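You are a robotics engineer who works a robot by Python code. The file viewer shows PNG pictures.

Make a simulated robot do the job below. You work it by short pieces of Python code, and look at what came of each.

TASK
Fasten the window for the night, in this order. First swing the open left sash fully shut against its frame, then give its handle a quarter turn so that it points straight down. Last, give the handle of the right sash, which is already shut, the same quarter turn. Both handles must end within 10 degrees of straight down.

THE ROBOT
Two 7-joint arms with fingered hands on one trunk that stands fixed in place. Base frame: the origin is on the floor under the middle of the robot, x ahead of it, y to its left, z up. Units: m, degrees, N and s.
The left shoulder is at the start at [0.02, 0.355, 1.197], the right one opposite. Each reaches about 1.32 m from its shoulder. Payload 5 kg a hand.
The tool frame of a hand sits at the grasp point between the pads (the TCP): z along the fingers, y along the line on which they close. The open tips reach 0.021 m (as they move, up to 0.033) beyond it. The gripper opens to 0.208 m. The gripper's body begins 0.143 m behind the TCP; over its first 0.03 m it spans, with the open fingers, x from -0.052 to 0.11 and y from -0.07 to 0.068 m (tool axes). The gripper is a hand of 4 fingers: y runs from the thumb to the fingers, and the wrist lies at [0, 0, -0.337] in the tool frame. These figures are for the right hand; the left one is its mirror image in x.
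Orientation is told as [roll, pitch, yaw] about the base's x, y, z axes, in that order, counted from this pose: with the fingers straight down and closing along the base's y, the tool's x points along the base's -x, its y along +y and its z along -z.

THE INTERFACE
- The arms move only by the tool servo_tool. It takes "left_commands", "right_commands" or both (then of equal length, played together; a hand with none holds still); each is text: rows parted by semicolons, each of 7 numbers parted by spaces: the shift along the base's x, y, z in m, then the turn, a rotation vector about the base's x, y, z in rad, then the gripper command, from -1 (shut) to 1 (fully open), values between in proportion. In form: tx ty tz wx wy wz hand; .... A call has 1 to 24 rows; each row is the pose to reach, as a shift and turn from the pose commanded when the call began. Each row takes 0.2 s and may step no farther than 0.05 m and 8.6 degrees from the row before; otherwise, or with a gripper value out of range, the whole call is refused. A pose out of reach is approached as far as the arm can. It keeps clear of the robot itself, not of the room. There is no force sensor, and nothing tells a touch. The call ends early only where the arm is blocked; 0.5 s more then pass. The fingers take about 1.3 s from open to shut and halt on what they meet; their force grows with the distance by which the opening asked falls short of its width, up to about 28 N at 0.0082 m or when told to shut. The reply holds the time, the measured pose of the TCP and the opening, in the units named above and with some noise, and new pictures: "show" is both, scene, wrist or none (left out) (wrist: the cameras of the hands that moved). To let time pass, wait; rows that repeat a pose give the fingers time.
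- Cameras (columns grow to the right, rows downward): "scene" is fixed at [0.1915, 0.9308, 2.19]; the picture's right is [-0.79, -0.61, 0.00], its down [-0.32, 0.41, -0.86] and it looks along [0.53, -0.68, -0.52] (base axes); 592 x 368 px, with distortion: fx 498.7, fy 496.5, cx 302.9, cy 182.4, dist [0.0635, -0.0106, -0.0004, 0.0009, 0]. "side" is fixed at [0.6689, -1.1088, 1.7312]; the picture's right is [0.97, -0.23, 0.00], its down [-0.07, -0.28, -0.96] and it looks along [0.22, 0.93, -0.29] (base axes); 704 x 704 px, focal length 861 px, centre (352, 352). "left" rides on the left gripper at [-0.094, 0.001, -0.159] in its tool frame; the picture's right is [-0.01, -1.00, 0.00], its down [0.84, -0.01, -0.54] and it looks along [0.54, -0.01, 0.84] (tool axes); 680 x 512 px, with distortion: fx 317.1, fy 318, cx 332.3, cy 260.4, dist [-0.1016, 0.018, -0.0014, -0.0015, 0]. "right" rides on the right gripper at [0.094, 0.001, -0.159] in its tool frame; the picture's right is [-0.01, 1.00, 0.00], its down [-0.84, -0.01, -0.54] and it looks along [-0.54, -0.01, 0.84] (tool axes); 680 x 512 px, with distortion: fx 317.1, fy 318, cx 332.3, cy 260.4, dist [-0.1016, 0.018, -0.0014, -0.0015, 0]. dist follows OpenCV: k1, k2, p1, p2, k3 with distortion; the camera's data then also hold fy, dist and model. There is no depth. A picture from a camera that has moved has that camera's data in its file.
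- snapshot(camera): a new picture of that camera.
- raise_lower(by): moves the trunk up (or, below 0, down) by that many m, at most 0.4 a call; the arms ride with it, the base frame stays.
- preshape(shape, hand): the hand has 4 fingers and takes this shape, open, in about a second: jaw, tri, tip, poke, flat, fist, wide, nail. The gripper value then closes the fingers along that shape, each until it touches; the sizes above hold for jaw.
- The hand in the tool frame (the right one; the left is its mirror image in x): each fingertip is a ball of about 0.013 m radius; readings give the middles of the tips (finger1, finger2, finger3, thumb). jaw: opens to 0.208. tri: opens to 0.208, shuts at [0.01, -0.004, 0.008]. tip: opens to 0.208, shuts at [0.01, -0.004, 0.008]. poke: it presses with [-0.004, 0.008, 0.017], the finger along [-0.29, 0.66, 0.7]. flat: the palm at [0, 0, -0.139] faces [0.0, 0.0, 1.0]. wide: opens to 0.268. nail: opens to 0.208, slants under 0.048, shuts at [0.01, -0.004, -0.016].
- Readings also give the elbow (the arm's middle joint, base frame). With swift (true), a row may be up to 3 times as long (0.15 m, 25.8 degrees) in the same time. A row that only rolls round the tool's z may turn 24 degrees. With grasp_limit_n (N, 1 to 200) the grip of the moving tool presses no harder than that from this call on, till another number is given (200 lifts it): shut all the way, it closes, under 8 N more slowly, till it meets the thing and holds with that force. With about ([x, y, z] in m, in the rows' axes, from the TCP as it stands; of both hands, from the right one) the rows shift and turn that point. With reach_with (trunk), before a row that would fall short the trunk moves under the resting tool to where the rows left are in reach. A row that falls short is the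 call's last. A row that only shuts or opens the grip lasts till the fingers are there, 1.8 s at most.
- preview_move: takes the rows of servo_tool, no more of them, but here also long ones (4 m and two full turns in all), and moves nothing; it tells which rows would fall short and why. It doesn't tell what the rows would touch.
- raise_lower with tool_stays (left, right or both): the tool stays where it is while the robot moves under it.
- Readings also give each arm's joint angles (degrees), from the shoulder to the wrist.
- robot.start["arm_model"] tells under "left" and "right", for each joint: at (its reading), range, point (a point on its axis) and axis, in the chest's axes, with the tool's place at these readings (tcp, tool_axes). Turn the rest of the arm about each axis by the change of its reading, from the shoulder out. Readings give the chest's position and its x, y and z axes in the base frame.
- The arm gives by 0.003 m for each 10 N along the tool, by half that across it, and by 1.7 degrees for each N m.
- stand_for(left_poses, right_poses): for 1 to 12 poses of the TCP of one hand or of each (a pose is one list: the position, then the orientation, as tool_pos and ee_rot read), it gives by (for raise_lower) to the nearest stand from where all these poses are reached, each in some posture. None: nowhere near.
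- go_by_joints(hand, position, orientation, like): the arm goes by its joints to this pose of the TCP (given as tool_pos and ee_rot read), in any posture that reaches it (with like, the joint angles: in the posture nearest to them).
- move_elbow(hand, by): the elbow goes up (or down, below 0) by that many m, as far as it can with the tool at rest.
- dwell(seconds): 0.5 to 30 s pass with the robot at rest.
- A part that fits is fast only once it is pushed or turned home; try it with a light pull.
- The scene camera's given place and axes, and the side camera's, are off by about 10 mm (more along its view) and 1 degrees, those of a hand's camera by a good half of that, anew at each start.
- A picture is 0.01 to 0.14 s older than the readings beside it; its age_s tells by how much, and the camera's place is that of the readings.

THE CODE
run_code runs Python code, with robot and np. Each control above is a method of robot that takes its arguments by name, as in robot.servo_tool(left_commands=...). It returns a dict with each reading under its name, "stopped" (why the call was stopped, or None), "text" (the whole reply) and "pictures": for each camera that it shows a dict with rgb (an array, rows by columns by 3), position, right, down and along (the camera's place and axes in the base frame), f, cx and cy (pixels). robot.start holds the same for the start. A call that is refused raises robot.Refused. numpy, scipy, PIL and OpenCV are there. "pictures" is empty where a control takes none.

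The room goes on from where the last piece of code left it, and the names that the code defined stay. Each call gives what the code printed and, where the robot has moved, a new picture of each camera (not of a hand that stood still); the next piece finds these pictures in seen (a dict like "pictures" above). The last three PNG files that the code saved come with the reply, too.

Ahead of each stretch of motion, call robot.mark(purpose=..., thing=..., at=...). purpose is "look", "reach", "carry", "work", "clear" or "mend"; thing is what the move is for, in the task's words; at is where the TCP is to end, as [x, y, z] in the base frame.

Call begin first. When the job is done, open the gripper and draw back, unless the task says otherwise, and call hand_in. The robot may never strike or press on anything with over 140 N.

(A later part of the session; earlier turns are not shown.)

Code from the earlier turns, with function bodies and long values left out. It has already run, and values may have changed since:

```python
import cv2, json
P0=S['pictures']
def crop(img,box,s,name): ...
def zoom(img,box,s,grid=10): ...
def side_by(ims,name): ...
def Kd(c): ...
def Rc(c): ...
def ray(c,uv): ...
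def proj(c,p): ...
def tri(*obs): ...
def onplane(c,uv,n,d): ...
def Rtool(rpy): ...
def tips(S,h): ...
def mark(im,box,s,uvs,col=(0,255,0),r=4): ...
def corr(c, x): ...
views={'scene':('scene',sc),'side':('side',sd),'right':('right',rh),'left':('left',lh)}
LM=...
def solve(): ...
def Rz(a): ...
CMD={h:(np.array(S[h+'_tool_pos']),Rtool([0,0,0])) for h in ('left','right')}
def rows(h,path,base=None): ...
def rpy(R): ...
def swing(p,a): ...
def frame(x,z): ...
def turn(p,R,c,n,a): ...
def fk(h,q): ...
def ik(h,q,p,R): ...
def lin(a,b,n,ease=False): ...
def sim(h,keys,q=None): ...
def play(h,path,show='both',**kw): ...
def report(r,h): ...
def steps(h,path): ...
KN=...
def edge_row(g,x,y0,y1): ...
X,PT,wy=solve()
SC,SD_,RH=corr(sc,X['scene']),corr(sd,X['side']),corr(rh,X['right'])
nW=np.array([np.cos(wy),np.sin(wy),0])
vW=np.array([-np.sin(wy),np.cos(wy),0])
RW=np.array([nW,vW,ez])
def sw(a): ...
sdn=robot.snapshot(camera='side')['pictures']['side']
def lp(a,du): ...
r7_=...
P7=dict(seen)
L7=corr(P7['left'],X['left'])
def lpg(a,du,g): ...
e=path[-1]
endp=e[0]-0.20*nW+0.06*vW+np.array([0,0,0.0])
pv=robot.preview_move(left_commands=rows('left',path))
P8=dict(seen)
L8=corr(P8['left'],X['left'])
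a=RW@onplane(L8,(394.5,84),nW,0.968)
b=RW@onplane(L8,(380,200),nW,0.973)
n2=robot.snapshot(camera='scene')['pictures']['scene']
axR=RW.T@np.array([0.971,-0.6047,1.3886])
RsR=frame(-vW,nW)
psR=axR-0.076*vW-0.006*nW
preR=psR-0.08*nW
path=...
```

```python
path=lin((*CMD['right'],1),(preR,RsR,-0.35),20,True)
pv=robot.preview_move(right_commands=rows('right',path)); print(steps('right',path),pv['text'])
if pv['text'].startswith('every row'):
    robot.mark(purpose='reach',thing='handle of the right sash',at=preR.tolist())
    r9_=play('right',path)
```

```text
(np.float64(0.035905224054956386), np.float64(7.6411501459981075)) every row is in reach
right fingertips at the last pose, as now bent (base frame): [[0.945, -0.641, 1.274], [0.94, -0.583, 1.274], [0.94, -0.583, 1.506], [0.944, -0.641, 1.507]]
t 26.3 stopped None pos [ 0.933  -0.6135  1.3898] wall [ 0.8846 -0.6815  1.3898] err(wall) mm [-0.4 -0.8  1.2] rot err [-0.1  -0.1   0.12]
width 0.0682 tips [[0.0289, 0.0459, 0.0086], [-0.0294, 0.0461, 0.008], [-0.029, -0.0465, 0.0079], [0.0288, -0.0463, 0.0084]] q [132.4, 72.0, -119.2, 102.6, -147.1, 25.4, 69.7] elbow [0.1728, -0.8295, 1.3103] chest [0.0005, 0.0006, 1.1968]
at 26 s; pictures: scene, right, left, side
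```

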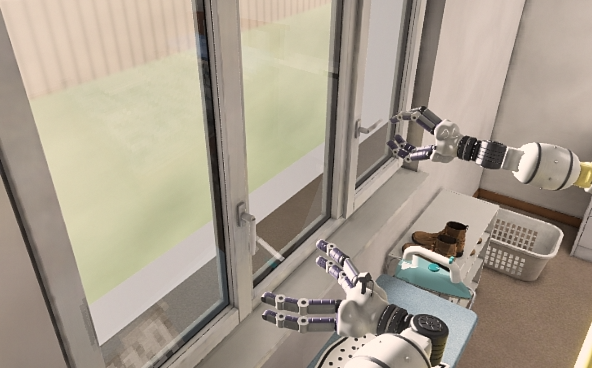

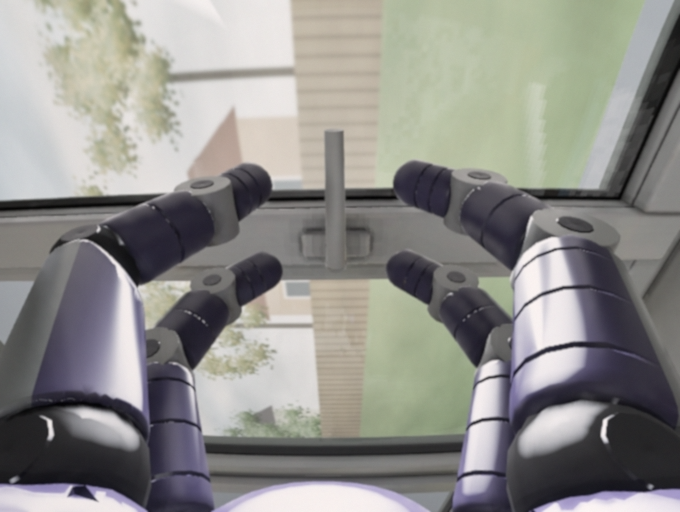

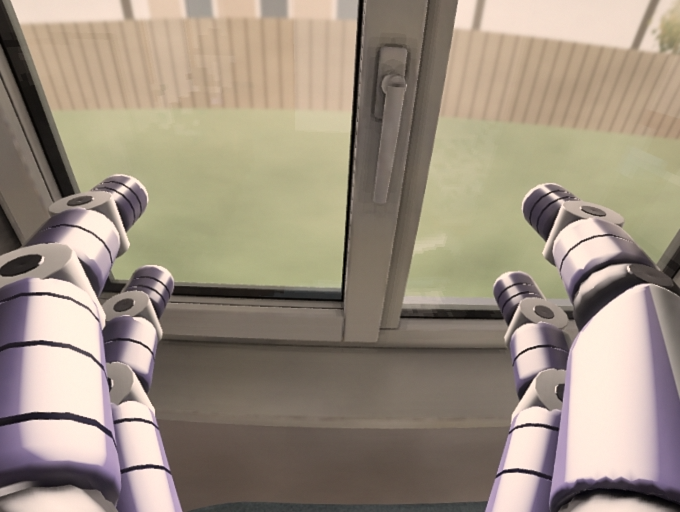

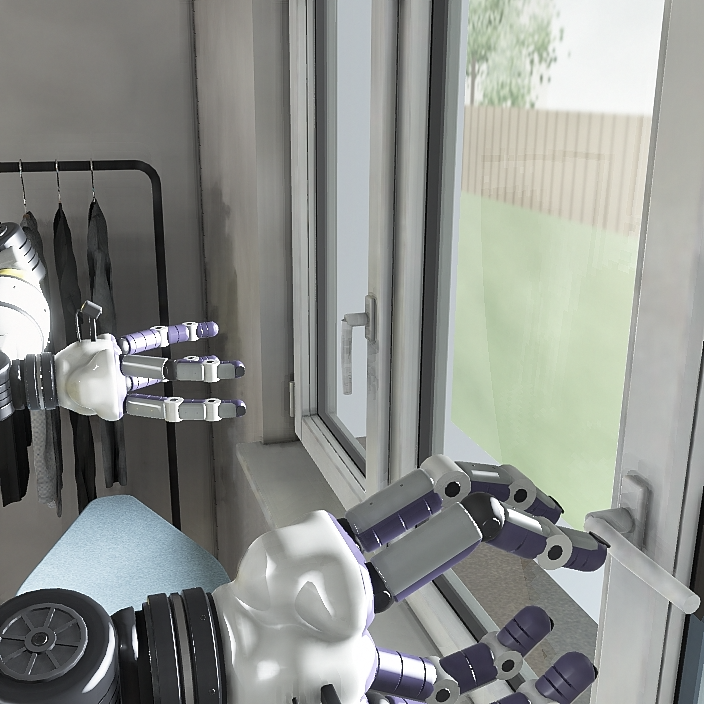

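```python
P9=dict(seen); R9=corr(P9['right'],X['right'])
kp=np.array([PT[k] for k in ('Rhub','Rneck','Rtip','Rplate')]); T9=tips(r9_,'right')
print(proj(R9,kp),proj(R9,T9),proj(SD_,T9))
b=(225,115,445,305);b2=(480,490,630,704)
side_by([mark(zoom(P9['right']['rgb'],b,5),b,5,proj(R9,np.vstack([kp,T9]))),mark(zoom(P9['side']['rgb'],b2,4),b2,4,proj(SD_,T9))],'a.png')
```

```text
[[334.8082 268.1223]
 [339.9353 248.8037]
 [335.732  129.0373]
 [305.5699 246.6258]] [[414.9816 190.0648]
 [404.6456 275.3768]
 [263.5278 276.7921]
 [250.0559 192.9123]] [[572.2399 663.5634]
 [530.3858 617.3855]
 [538.8129 508.2145]
 [582.8487 546.7881]]
at 26 s; pictures: a.png
```

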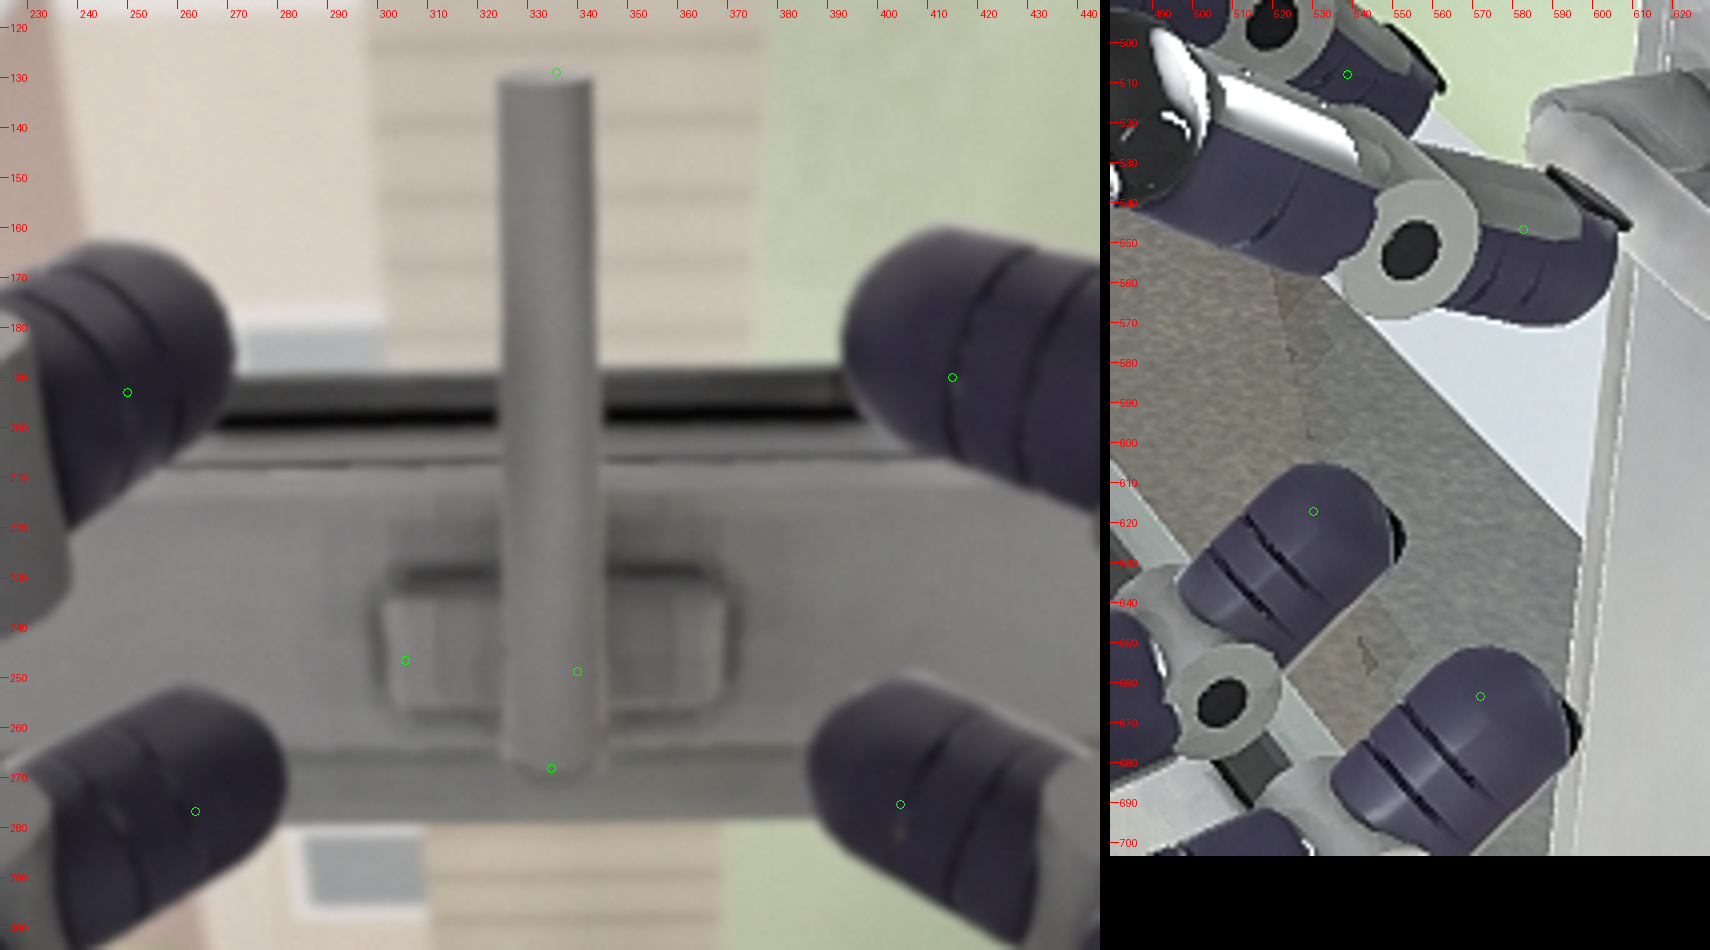

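```python
views['right9']=('right',P9['right'])
LM['Rhub']['right9']=(335,265); LM['Rneck']['right9']=(335,246); LM['Rtip']['right9']=(333.7,129.7); LM['Rplate']['right9']=(301.5,245.5)
LM['Rneck'].pop('right')
KN+=[('right9',T9[i],uv,2.5) for i,uv in enumerate([(417,183.5),(406,268.5),(262,271),(247,186)])]
KN+=[('side',T9[0],(574.5,671),2),('side',T9[1],(532,624),2),('side',T9[3],(587,552),2)]
wy_old=wy
X2,PT2,wy2=solve()
for k in ('Rhub','Rneck','Rtip','Rplate','Lhub','Lneck'): print(k,RW@PT2[k])
```

```text
scene [0.0094 0.0056 0.005 ] [-0.4545  0.2991 -0.993 ]
side [ 0.0016 -0.0037  0.0095] [-0.4781  0.4248 -0.2792]
right [-0.0001  0.0056  0.0027] [-0.7286 -0.3344  0.0293]
left [-0.0002 -0.0054  0.013 ] [-0.4061 -0.1882 -0.1947]
wall yaw 4.382533471667376 0.13679458552456983 cost 36.8874268868278 288
A [ 0.4605 -0.1756  0.8832] [0.0015 0.0018 0.0034] [[-0.1, -0.1], [-0.2, 0.1], [-0.2, -0.2]]
B [0.453  0.1315 0.8845] [0.0013 0.002  0.0021] [[-0.0, 0.1], [-0.0, 0.3], [0.1, -0.0]]
C [0.7598 0.155  0.8817] [0.0013 0.0033 0.0031] [[0.1, 0.2], [-0.1, 0.1]]
D [ 0.7637 -0.1569  0.8838] [0.0022 0.002  0.0041] [[-0.0, -0.1], [-0.1, -0.1]]
Lhub [0.7807 0.1691 1.3891] [0.0021 0.0012 0.001 ] [[1.0, 0.6], [0.5, -0.1], [-0.1, 0.1]]
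Lneck [0.8123 0.1643 1.3892] [0.002  0.0013 0.0011] [[0.4, 0.5], [0.3, -0.5], [0.1, -0.0]]
Ltip [0.8166 0.2875 1.3886] [0.0023 0.0015 0.0012] [[-0.8, 0.6], [-0.4, -0.4], [0.1, -0.4]]
Lplate [0.8148 0.1637 1.423 ] [0.002  0.0013 0.0011] [[0.8, 0.3], [0.3, -0.2], [0.0, 0.1]]
corner [0.8163 0.1279 0.994 ] [0.0021 0.0031 0.003 ] [[-0.1, -0.1], [0.4, -0.4], [-0.3, -1.8]]
mulL [1.028  0.125  1.0042] [0.0024 0.0039 0.0035] [[-0.2, 0.6], [0.1, -0.9], [-1.6, -0.7]]
mulR [1.0342 0.077  1.0029] [0.0024 0.0034 0.0031] [[-0.2, -0.5], [-0.1, 0.2], [0.2, 0.0]]
Rhub [ 1.0117 -0.5286  1.3909] [0.0025 0.0034 0.0017] [[-0.6, -0.4], [0.7, 1.5], [-1.1, 2.0]]
Rneck [ 1.0425 -0.5302  1.3896] [0.0023 0.0024 0.0013] [[1.4, -0.0], [0.5, -0.1], [0.2, 0.5]]
Rtip [ 1.0239 -0.6498  1.3894] [0.0018 0.0013 0.001 ] [[-0.5, 0.0], [-0.1, 0.2], [-0.2, 0.0]]
Rplate [ 1.0475 -0.5285  1.4238] [0.0021 0.0023 0.0012] [[0.8, -0.3], [0.1, -0.3], [0.4, -0.0]]
Rhub [ 0.9694 -0.6027  1.3909]
Rneck [ 1.     -0.6066  1.3896]
Rtip [ 0.9725 -0.7245  1.3894]
Rplate [ 1.0051 -0.6052  1.4238]
Lhub [0.7911 0.1103 1.3891]
Lneck [0.8223 0.1031 1.3892]
at 26 s; pictures: none, as the robot has not moved
```

```python
axR=RW.T@np.array([0.971,-0.6042,1.3888])
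psR=RW.T@np.array([0.9640,-0.6042-0.076,1.3888])
path=lin((*CMD['right'],-0.35),(psR,RsR,-0.42),5,True)+[(psR,RsR,-1)]
robot.mark(purpose='reach',thing='handle of the right sash',at=psR.tolist())
r10_=play('right',path); print(r10_['chest axes'])
```

```text
t 29.7 stopped None pos [ 1.012  -0.6054  1.3881] wall [ 0.9639 -0.6793  1.3881] err(wall) mm [-0.1  0.9 -0.7] rot err [-0.    0.   -0.08]
width 0.0124 tips [[0.0287, 0.0183, 0.0082], [-0.0287, 0.0189, 0.0071], [-0.0288, -0.0177, 0.0076], [0.0286, -0.0161, 0.0077]] q [124.2, 64.0, -114.3, 91.7, -149.4, 22.2, 72.8] elbow [0.236, -0.7966, 1.3264] chest [0.0007, 0.0007, 1.1968]
[[1.0, 0.0001, -0.0009], [-0.0001, 1.0, 0.0], [0.0009, 0.0, 1.0]]
at 30 s; pictures: scene, right, side
```

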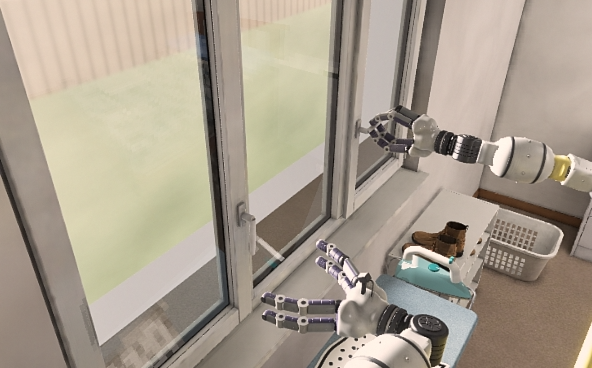

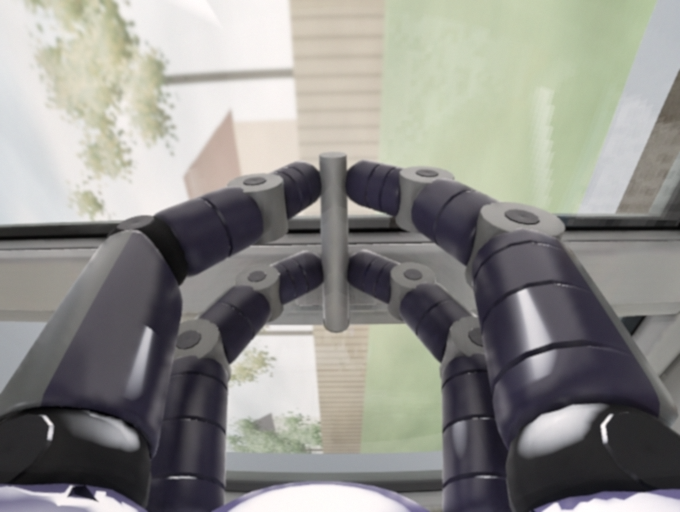

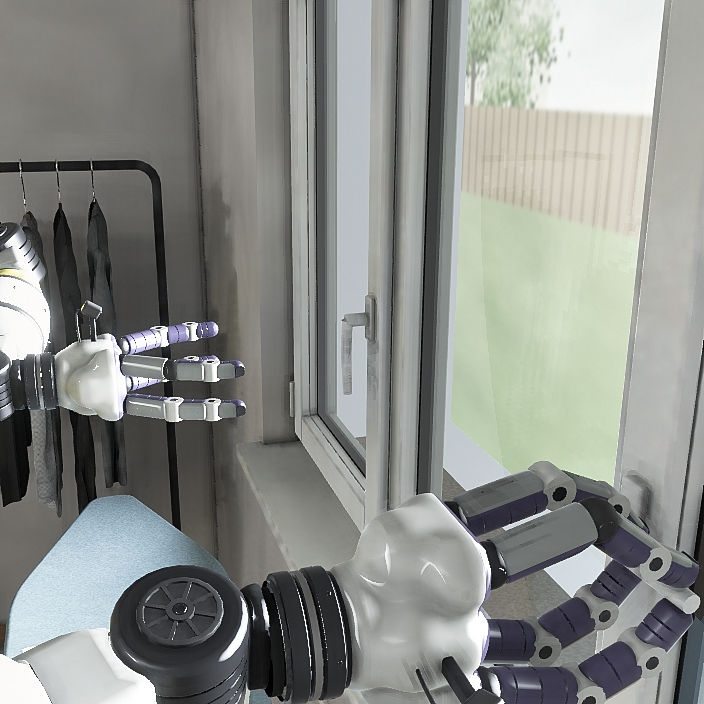

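```python
def rp(a,du,g=-1):
    p,R=turn(psR,RsR,axR,nW,np.radians(a)); return (p+du*nW,R,g)
path=[rp(1,0.003)]+[rp(a,0.004) for a in (5,11,18,26,34,41,47,50)]
pv=robot.preview_move(right_commands=rows('right',path)); print(steps('right',path),pv['text'])
def edge_x(img,y,x0,x1):
    g=cv2.cvtColor(img,cv2.COLOR_RGB2GRAY); row=g[y-2:y+3,x0:x1].astype(float).mean(0); d=np.abs(np.diff(row)); i=d.argmax(); lo=max(i-2,0); w=d[lo:i+3]
    return x0+.5+(np.arange(lo,lo+len(w))*w).sum()/w.sum()
if pv['text'].startswith('every row'):
    robot.mark(purpose='work',thing='handle of the right sash',at=path[-1][0].tolist())
    r11_=play('right',path); print(r11_['chest axes'])
    sd11=robot.snapshot(camera='side')['pictures']['side']
    side_by([zoom(im,(640,250,704,450),4) for im in (P0['side']['rgb'],seen['side']['rgb'],sd11['rgb'])],'a.png')
```

```text
(np.float64(0.010602984009107088), np.float64(8.000000000000009)) every row is in reach
right fingertips at the last pose, as now bent (base frame): [[1.023, -0.582, 1.297], [1.02, -0.545, 1.342], [1.022, -0.573, 1.365], [1.025, -0.61, 1.32]]
t 32.0 stopped None pos [ 1.0091 -0.5865  1.3383] wall [ 0.9625 -0.6602  1.3383] err(wall) mm [-5.5 -7.2  7.7] rot err [-2.2  -0.38 -1.44]
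width 0.013 tips [[0.0292, 0.0123, 0.0066], [-0.0284, 0.0202, 0.0077], [-0.0296, -0.0159, 0.0069], [0.0282, -0.0227, 0.0095]] q [103.5, 65.8, -91.9, 95.6, -155.9, 28.8, 117.8] elbow [0.2554, -0.8073, 1.2517] chest [-0.0021, -0.001, 1.1956]
[[1.0, -0.0003, 0.0003], [0.0002, 1.0, 0.0004], [-0.0003, -0.0004, 1.0]]
at 32 s; pictures: scene, right, left, side, a.png
```

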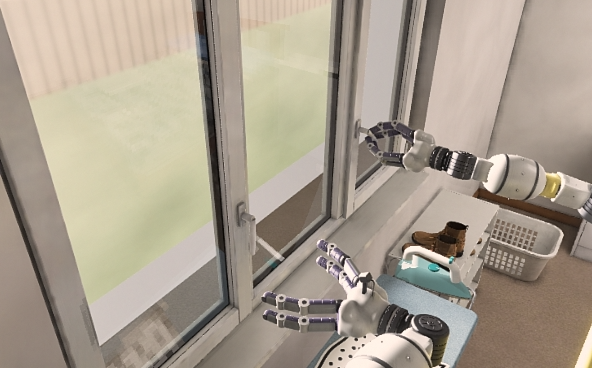

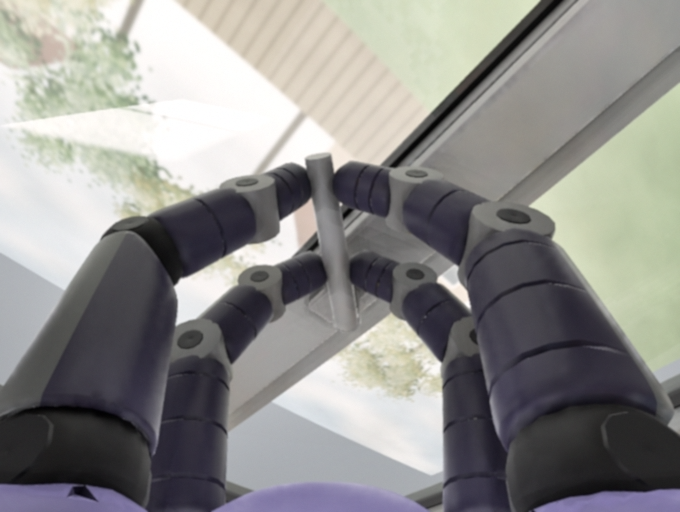

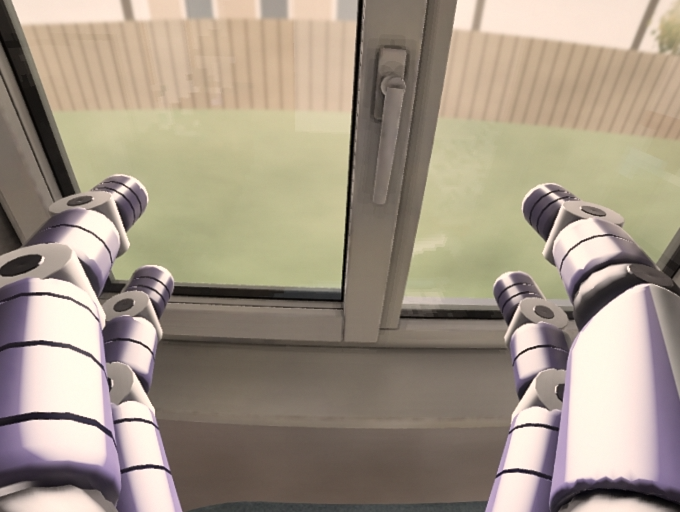

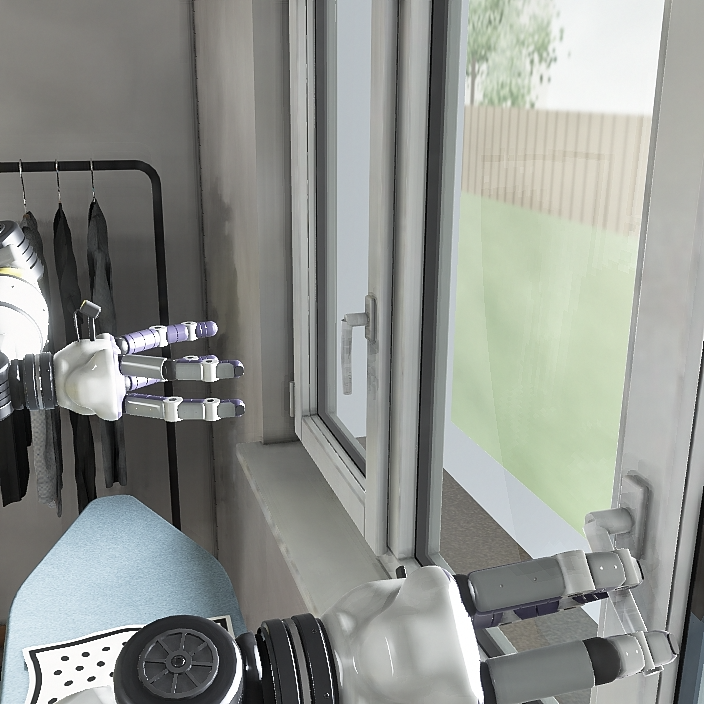

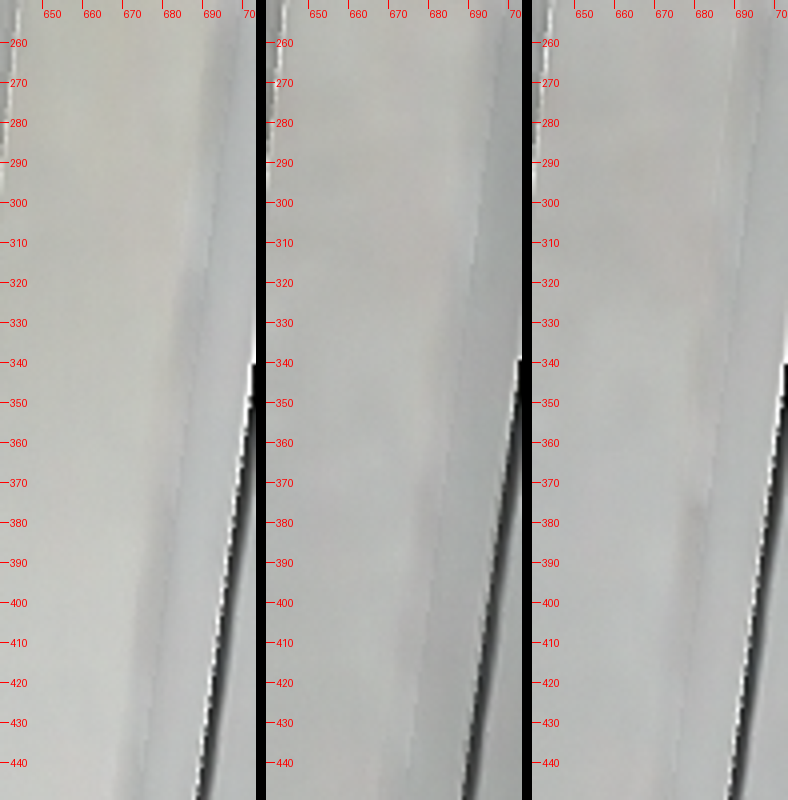

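```python
P11=dict(seen); R11=corr(P11['right'],X2['right'])
def angR(c,hub,tip):
    a=RW@onplane(c,hub,nW,0.968); b=RW@onplane(c,tip,nW,0.9725); print(a,b,'from down',np.degrees(np.arctan2(a[1]-b[1],a[2]-b[2])),np.linalg.norm(a-b))
angR(R11,(347,325),(318,156))
path=[rp(a,du) for a,du in ((53,.004),(59,.004),(66,.003),(73,.002),(80,.001),(87,.001),(93,.001),(98,.001),(101,.001))]
pv=robot.preview_move(right_commands=rows('right',path)); print(steps('right',path),pv['text'])
if pv['text'].startswith('every row'):
    robot.mark(purpose='work',thing='handle of the right sash',at=path[-1][0].tolist())
    r12_=play('right',path); print(r12_['chest axes'])
```

```text
[ 0.968  -0.6054  1.3882] [ 0.9725 -0.6958  1.3122] from down 49.956163517123635 0.11819058521075262
(np.float64(0.00933310539099666), np.float64(7.000000000000002)) every row is in reach
right fingertips at the last pose, as now bent (base frame): [[1.011, -0.498, 1.289], [1.014, -0.501, 1.347], [1.015, -0.537, 1.341], [1.018, -0.532, 1.283]]
t 34.2 stopped None pos [ 1.0056 -0.529   1.3131] wall [ 0.9633 -0.6026  1.3131] err(wall) mm [ -1.7 -12.9  -1.1] rot err [-2.06  1.14 -1.08]
width 0.013 tips [[0.0293, 0.0114, 0.0054], [-0.0284, 0.0202, 0.0077], [-0.0296, -0.0159, 0.0069], [0.0274, -0.0243, 0.0101]] q [77.1, 60.2, -57.9, 99.8, -153.1, 40.2, 152.4] elbow [0.297, -0.7811, 1.1496] chest [0.0007, -0.0018, 1.1928]
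[[1.0, -0.0006, -0.0007], [0.0006, 1.0, 0.0012], [0.0007, -0.0012, 1.0]]
at 34 s; pictures: scene, right, side
```

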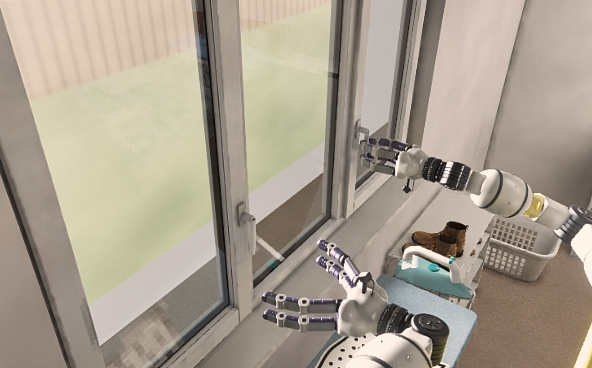

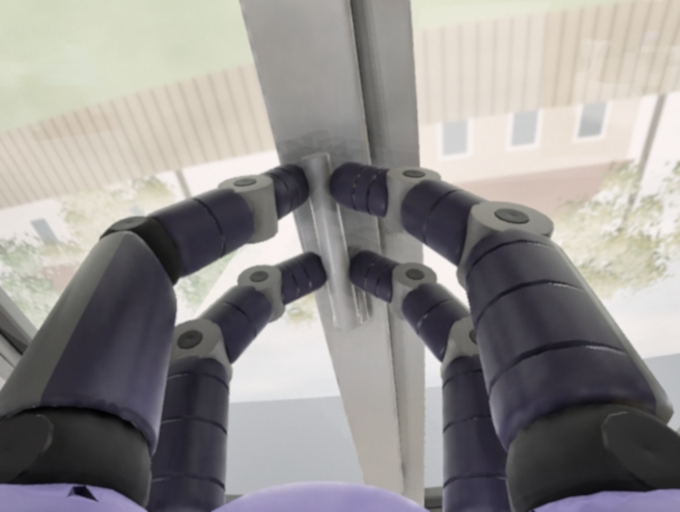

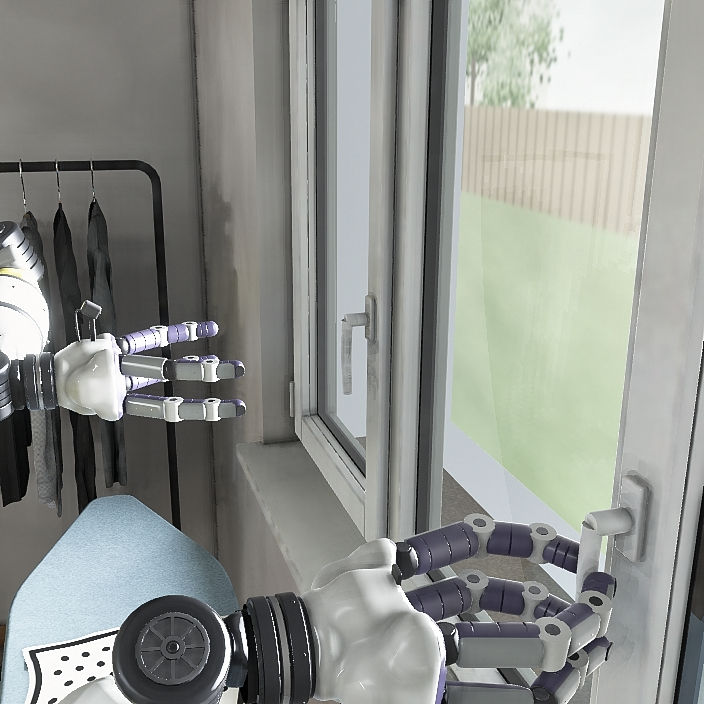

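```python
P12=dict(seen); R12=corr(P12['right'],X2['right'])
angR(R12,(347,325),(315.5,156))
zoom(P12['right']['rgb'],(260,130,420,350),5).save('a.png')
```

```text
[ 0.968  -0.6063  1.3887] [ 0.9725 -0.6057  1.2701] from down -0.2712670618393687 0.11871674913990396
at 34 s; pictures: a.png
```

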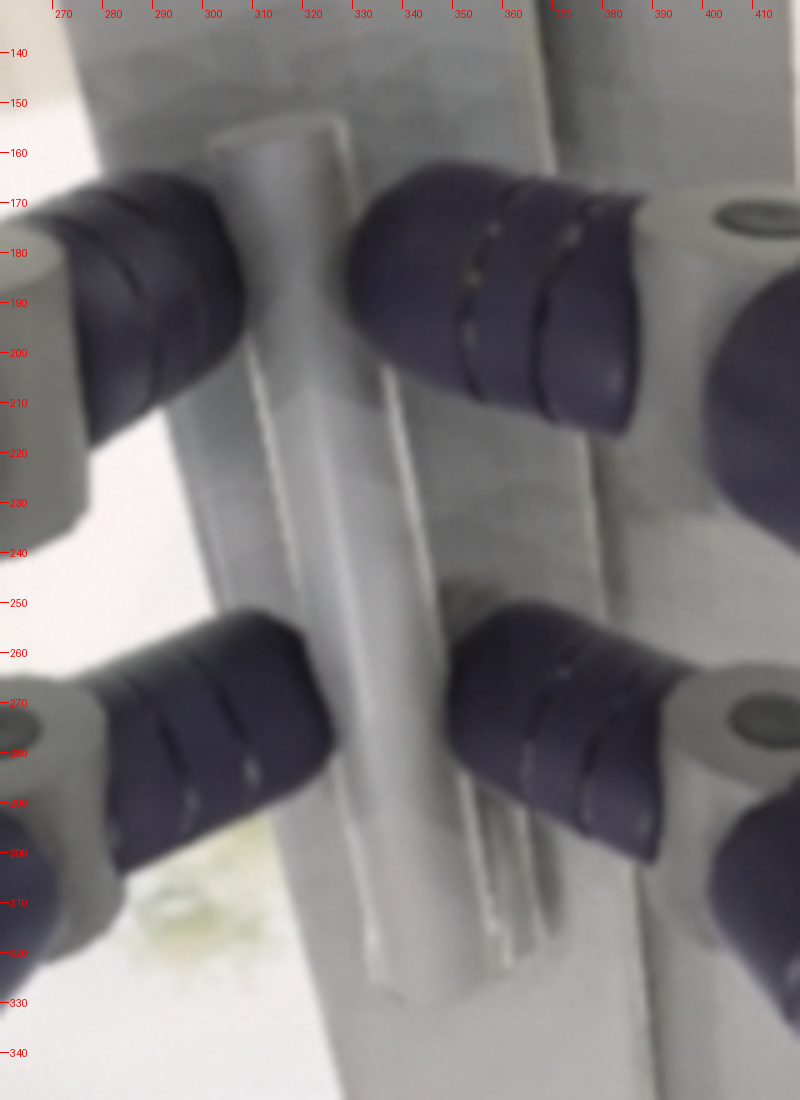

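```python
path=[rp(97,0.001,-1),rp(93,0.0,-0.85),rp(91,0.0,-0.6),rp(91,0.0,-0.35)]
e=path[-1]
path+=[(e[0]-d*nW,e[1],g) for d,g in ((0.012,-0.25),(0.035,-0.1),(0.065,0.1),(0.10,0.35),(0.135,0.6),(0.165,0.8),(0.185,0.95),(0.193,1.0))]
pv=robot.preview_move(right_commands=rows('right',path)); print(steps('right',path),pv['text'])
if pv['text'].startswith('every row'):
    robot.mark(purpose='clear',thing='handle of the right sash',at=path[-1][0].tolist())
    r13_=play('right',path)
```

```text
(np.float64(0.03500000000000003), np.float64(4.000000000000021)) every row is in reach
right fingertips at the last pose, as now bent (base frame): [[0.818, -0.532, 1.285], [0.821, -0.524, 1.343], [0.822, -0.56, 1.342], [0.826, -0.566, 1.285]]
t 37.7 stopped None pos [ 0.8125 -0.5458  1.3138] wall [ 0.7695 -0.605   1.3138] err(wall) mm [-1.5 -2.1  1. ] rot err [ 0.2  -0.03 -0.18]
width 0.1969 tips [[0.029, 0.1157, 0.0084], [-0.0286, 0.1154, 0.0075], [-0.0279, -0.1165, 0.0093], [0.0297, -0.1144, 0.0084]] q [67.1, 81.4, -50.2, 125.3, -154.3, 42.0, 157.1] elbow [0.1264, -0.8521, 1.1806] chest [0.0003, 0.0003, 1.1987]
at 38 s; pictures: scene, right, side
```

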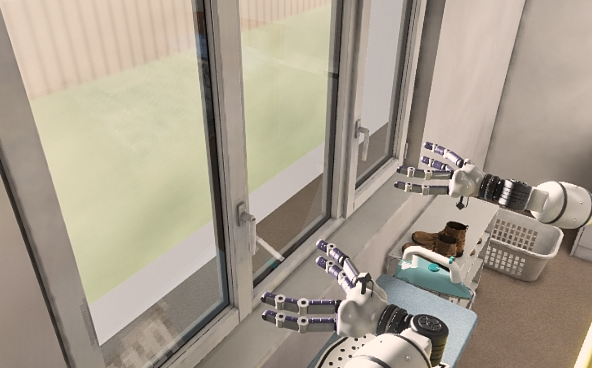

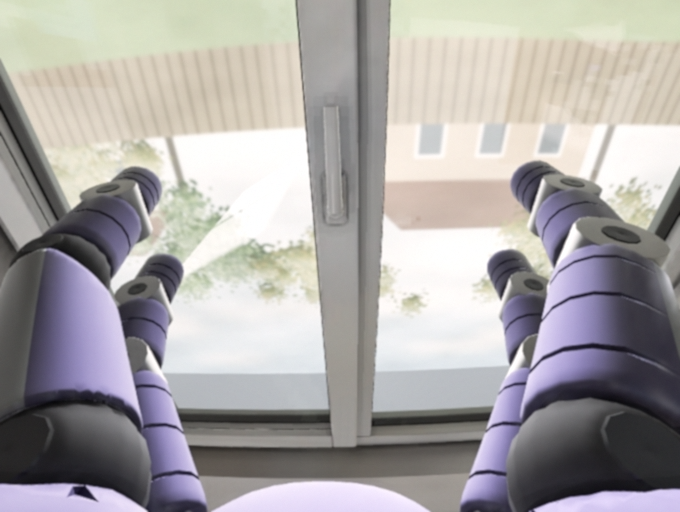

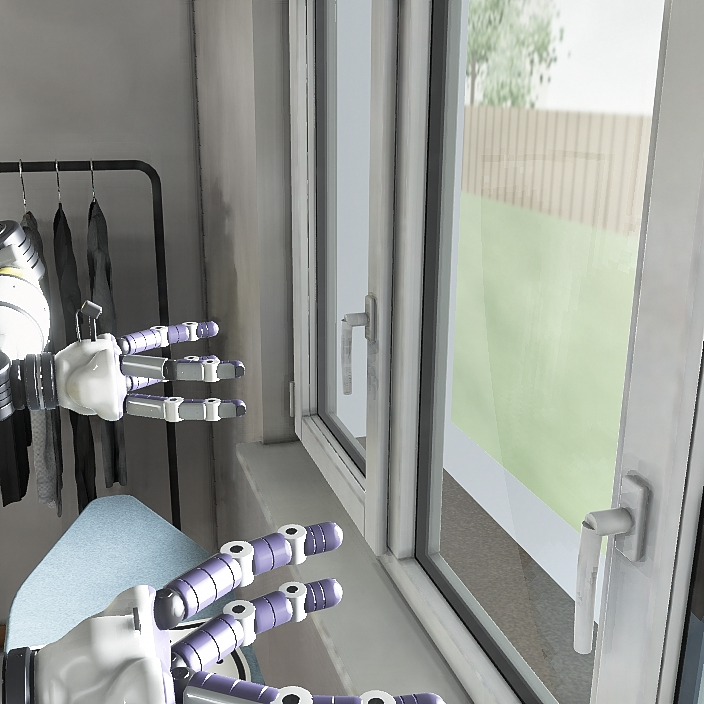

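```python
PF={k:robot.snapshot(camera=k)['pictures'][k] for k in ('left','right','side')}
angR(corr(PF['right'],X2['right']),(334.5,213),(331,106))
LF=corr(PF['left'],X2['left'])
a=RW@onplane(LF,(394.5,84),nW,0.968); b=RW@onplane(LF,(380,200),nW,0.973); print('left from down',np.degrees(np.arctan2(b[1]-a[1],a[2]-b[2])))
side_by([zoom(PF['left']['rgb'],(340,30,440,230),4),zoom(PF['right']['rgb'],(290,70,390,270),4),zoom(sdn['rgb'],(360,510,410,580),9),zoom(PF['side']['rgb'],(360,510,410,580),9)],'a.png')
print('right stile edge px start/now',edge_x(P0['side']['rgb'],420,684,700),edge_x(PF['side']['rgb'],420,684,700))
```

```text
[ 0.968  -0.604   1.3911] [ 0.9725 -0.6033  1.2695] from down -0.3228413714543584 0.12173489911509024
left from down 0.18800713640304895
right stile edge px start/now 692.5283097418818 692.5265017667845
at 38 s; pictures: a.png
```

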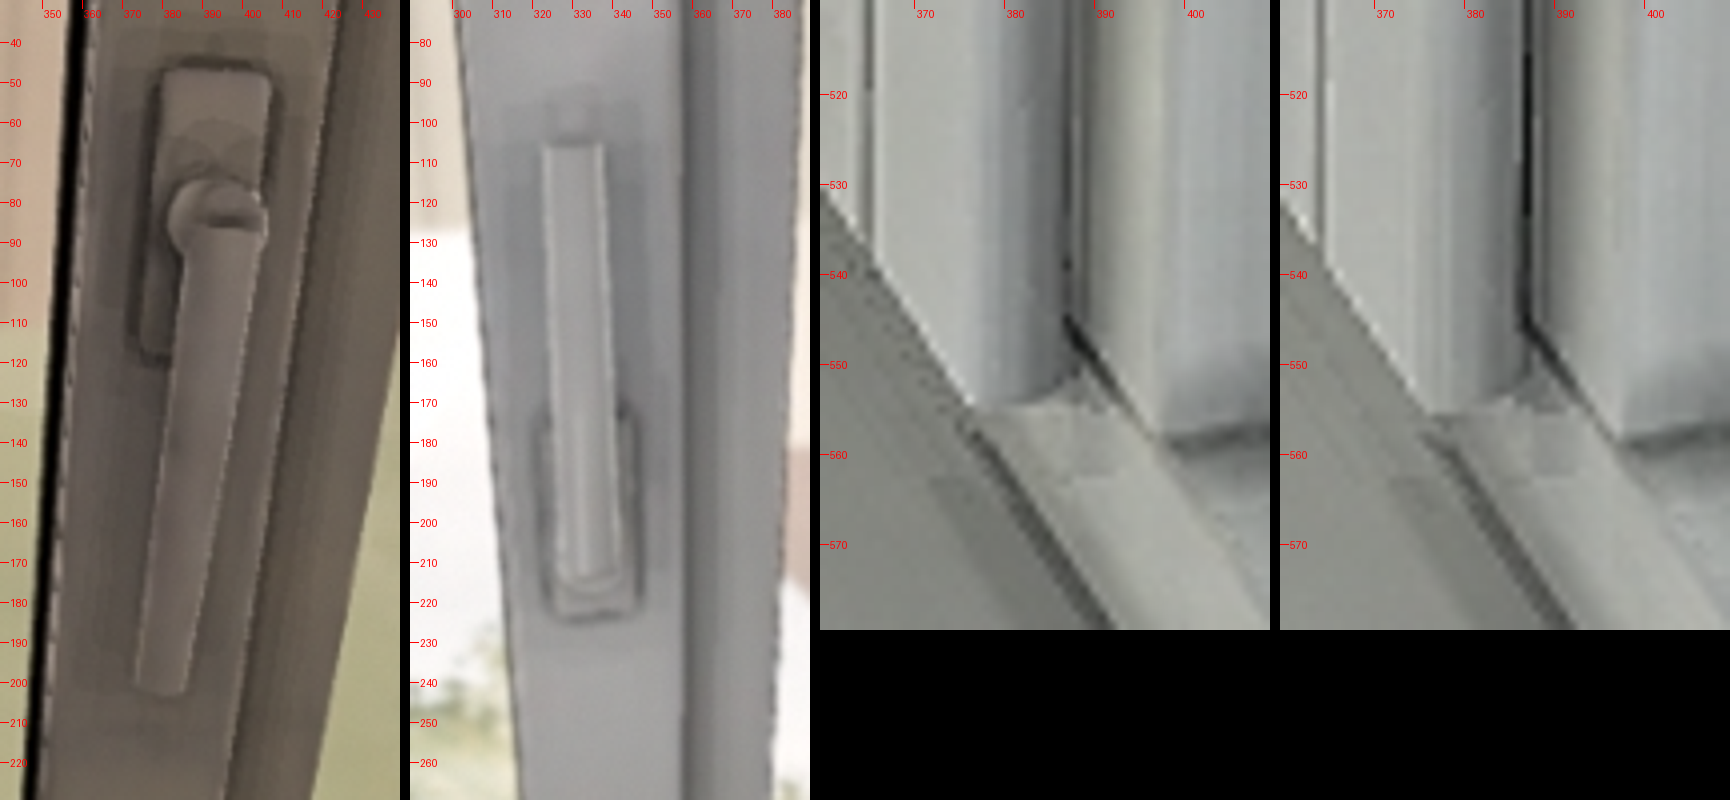

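Request:
hand_in()

```text
Handed in.
```

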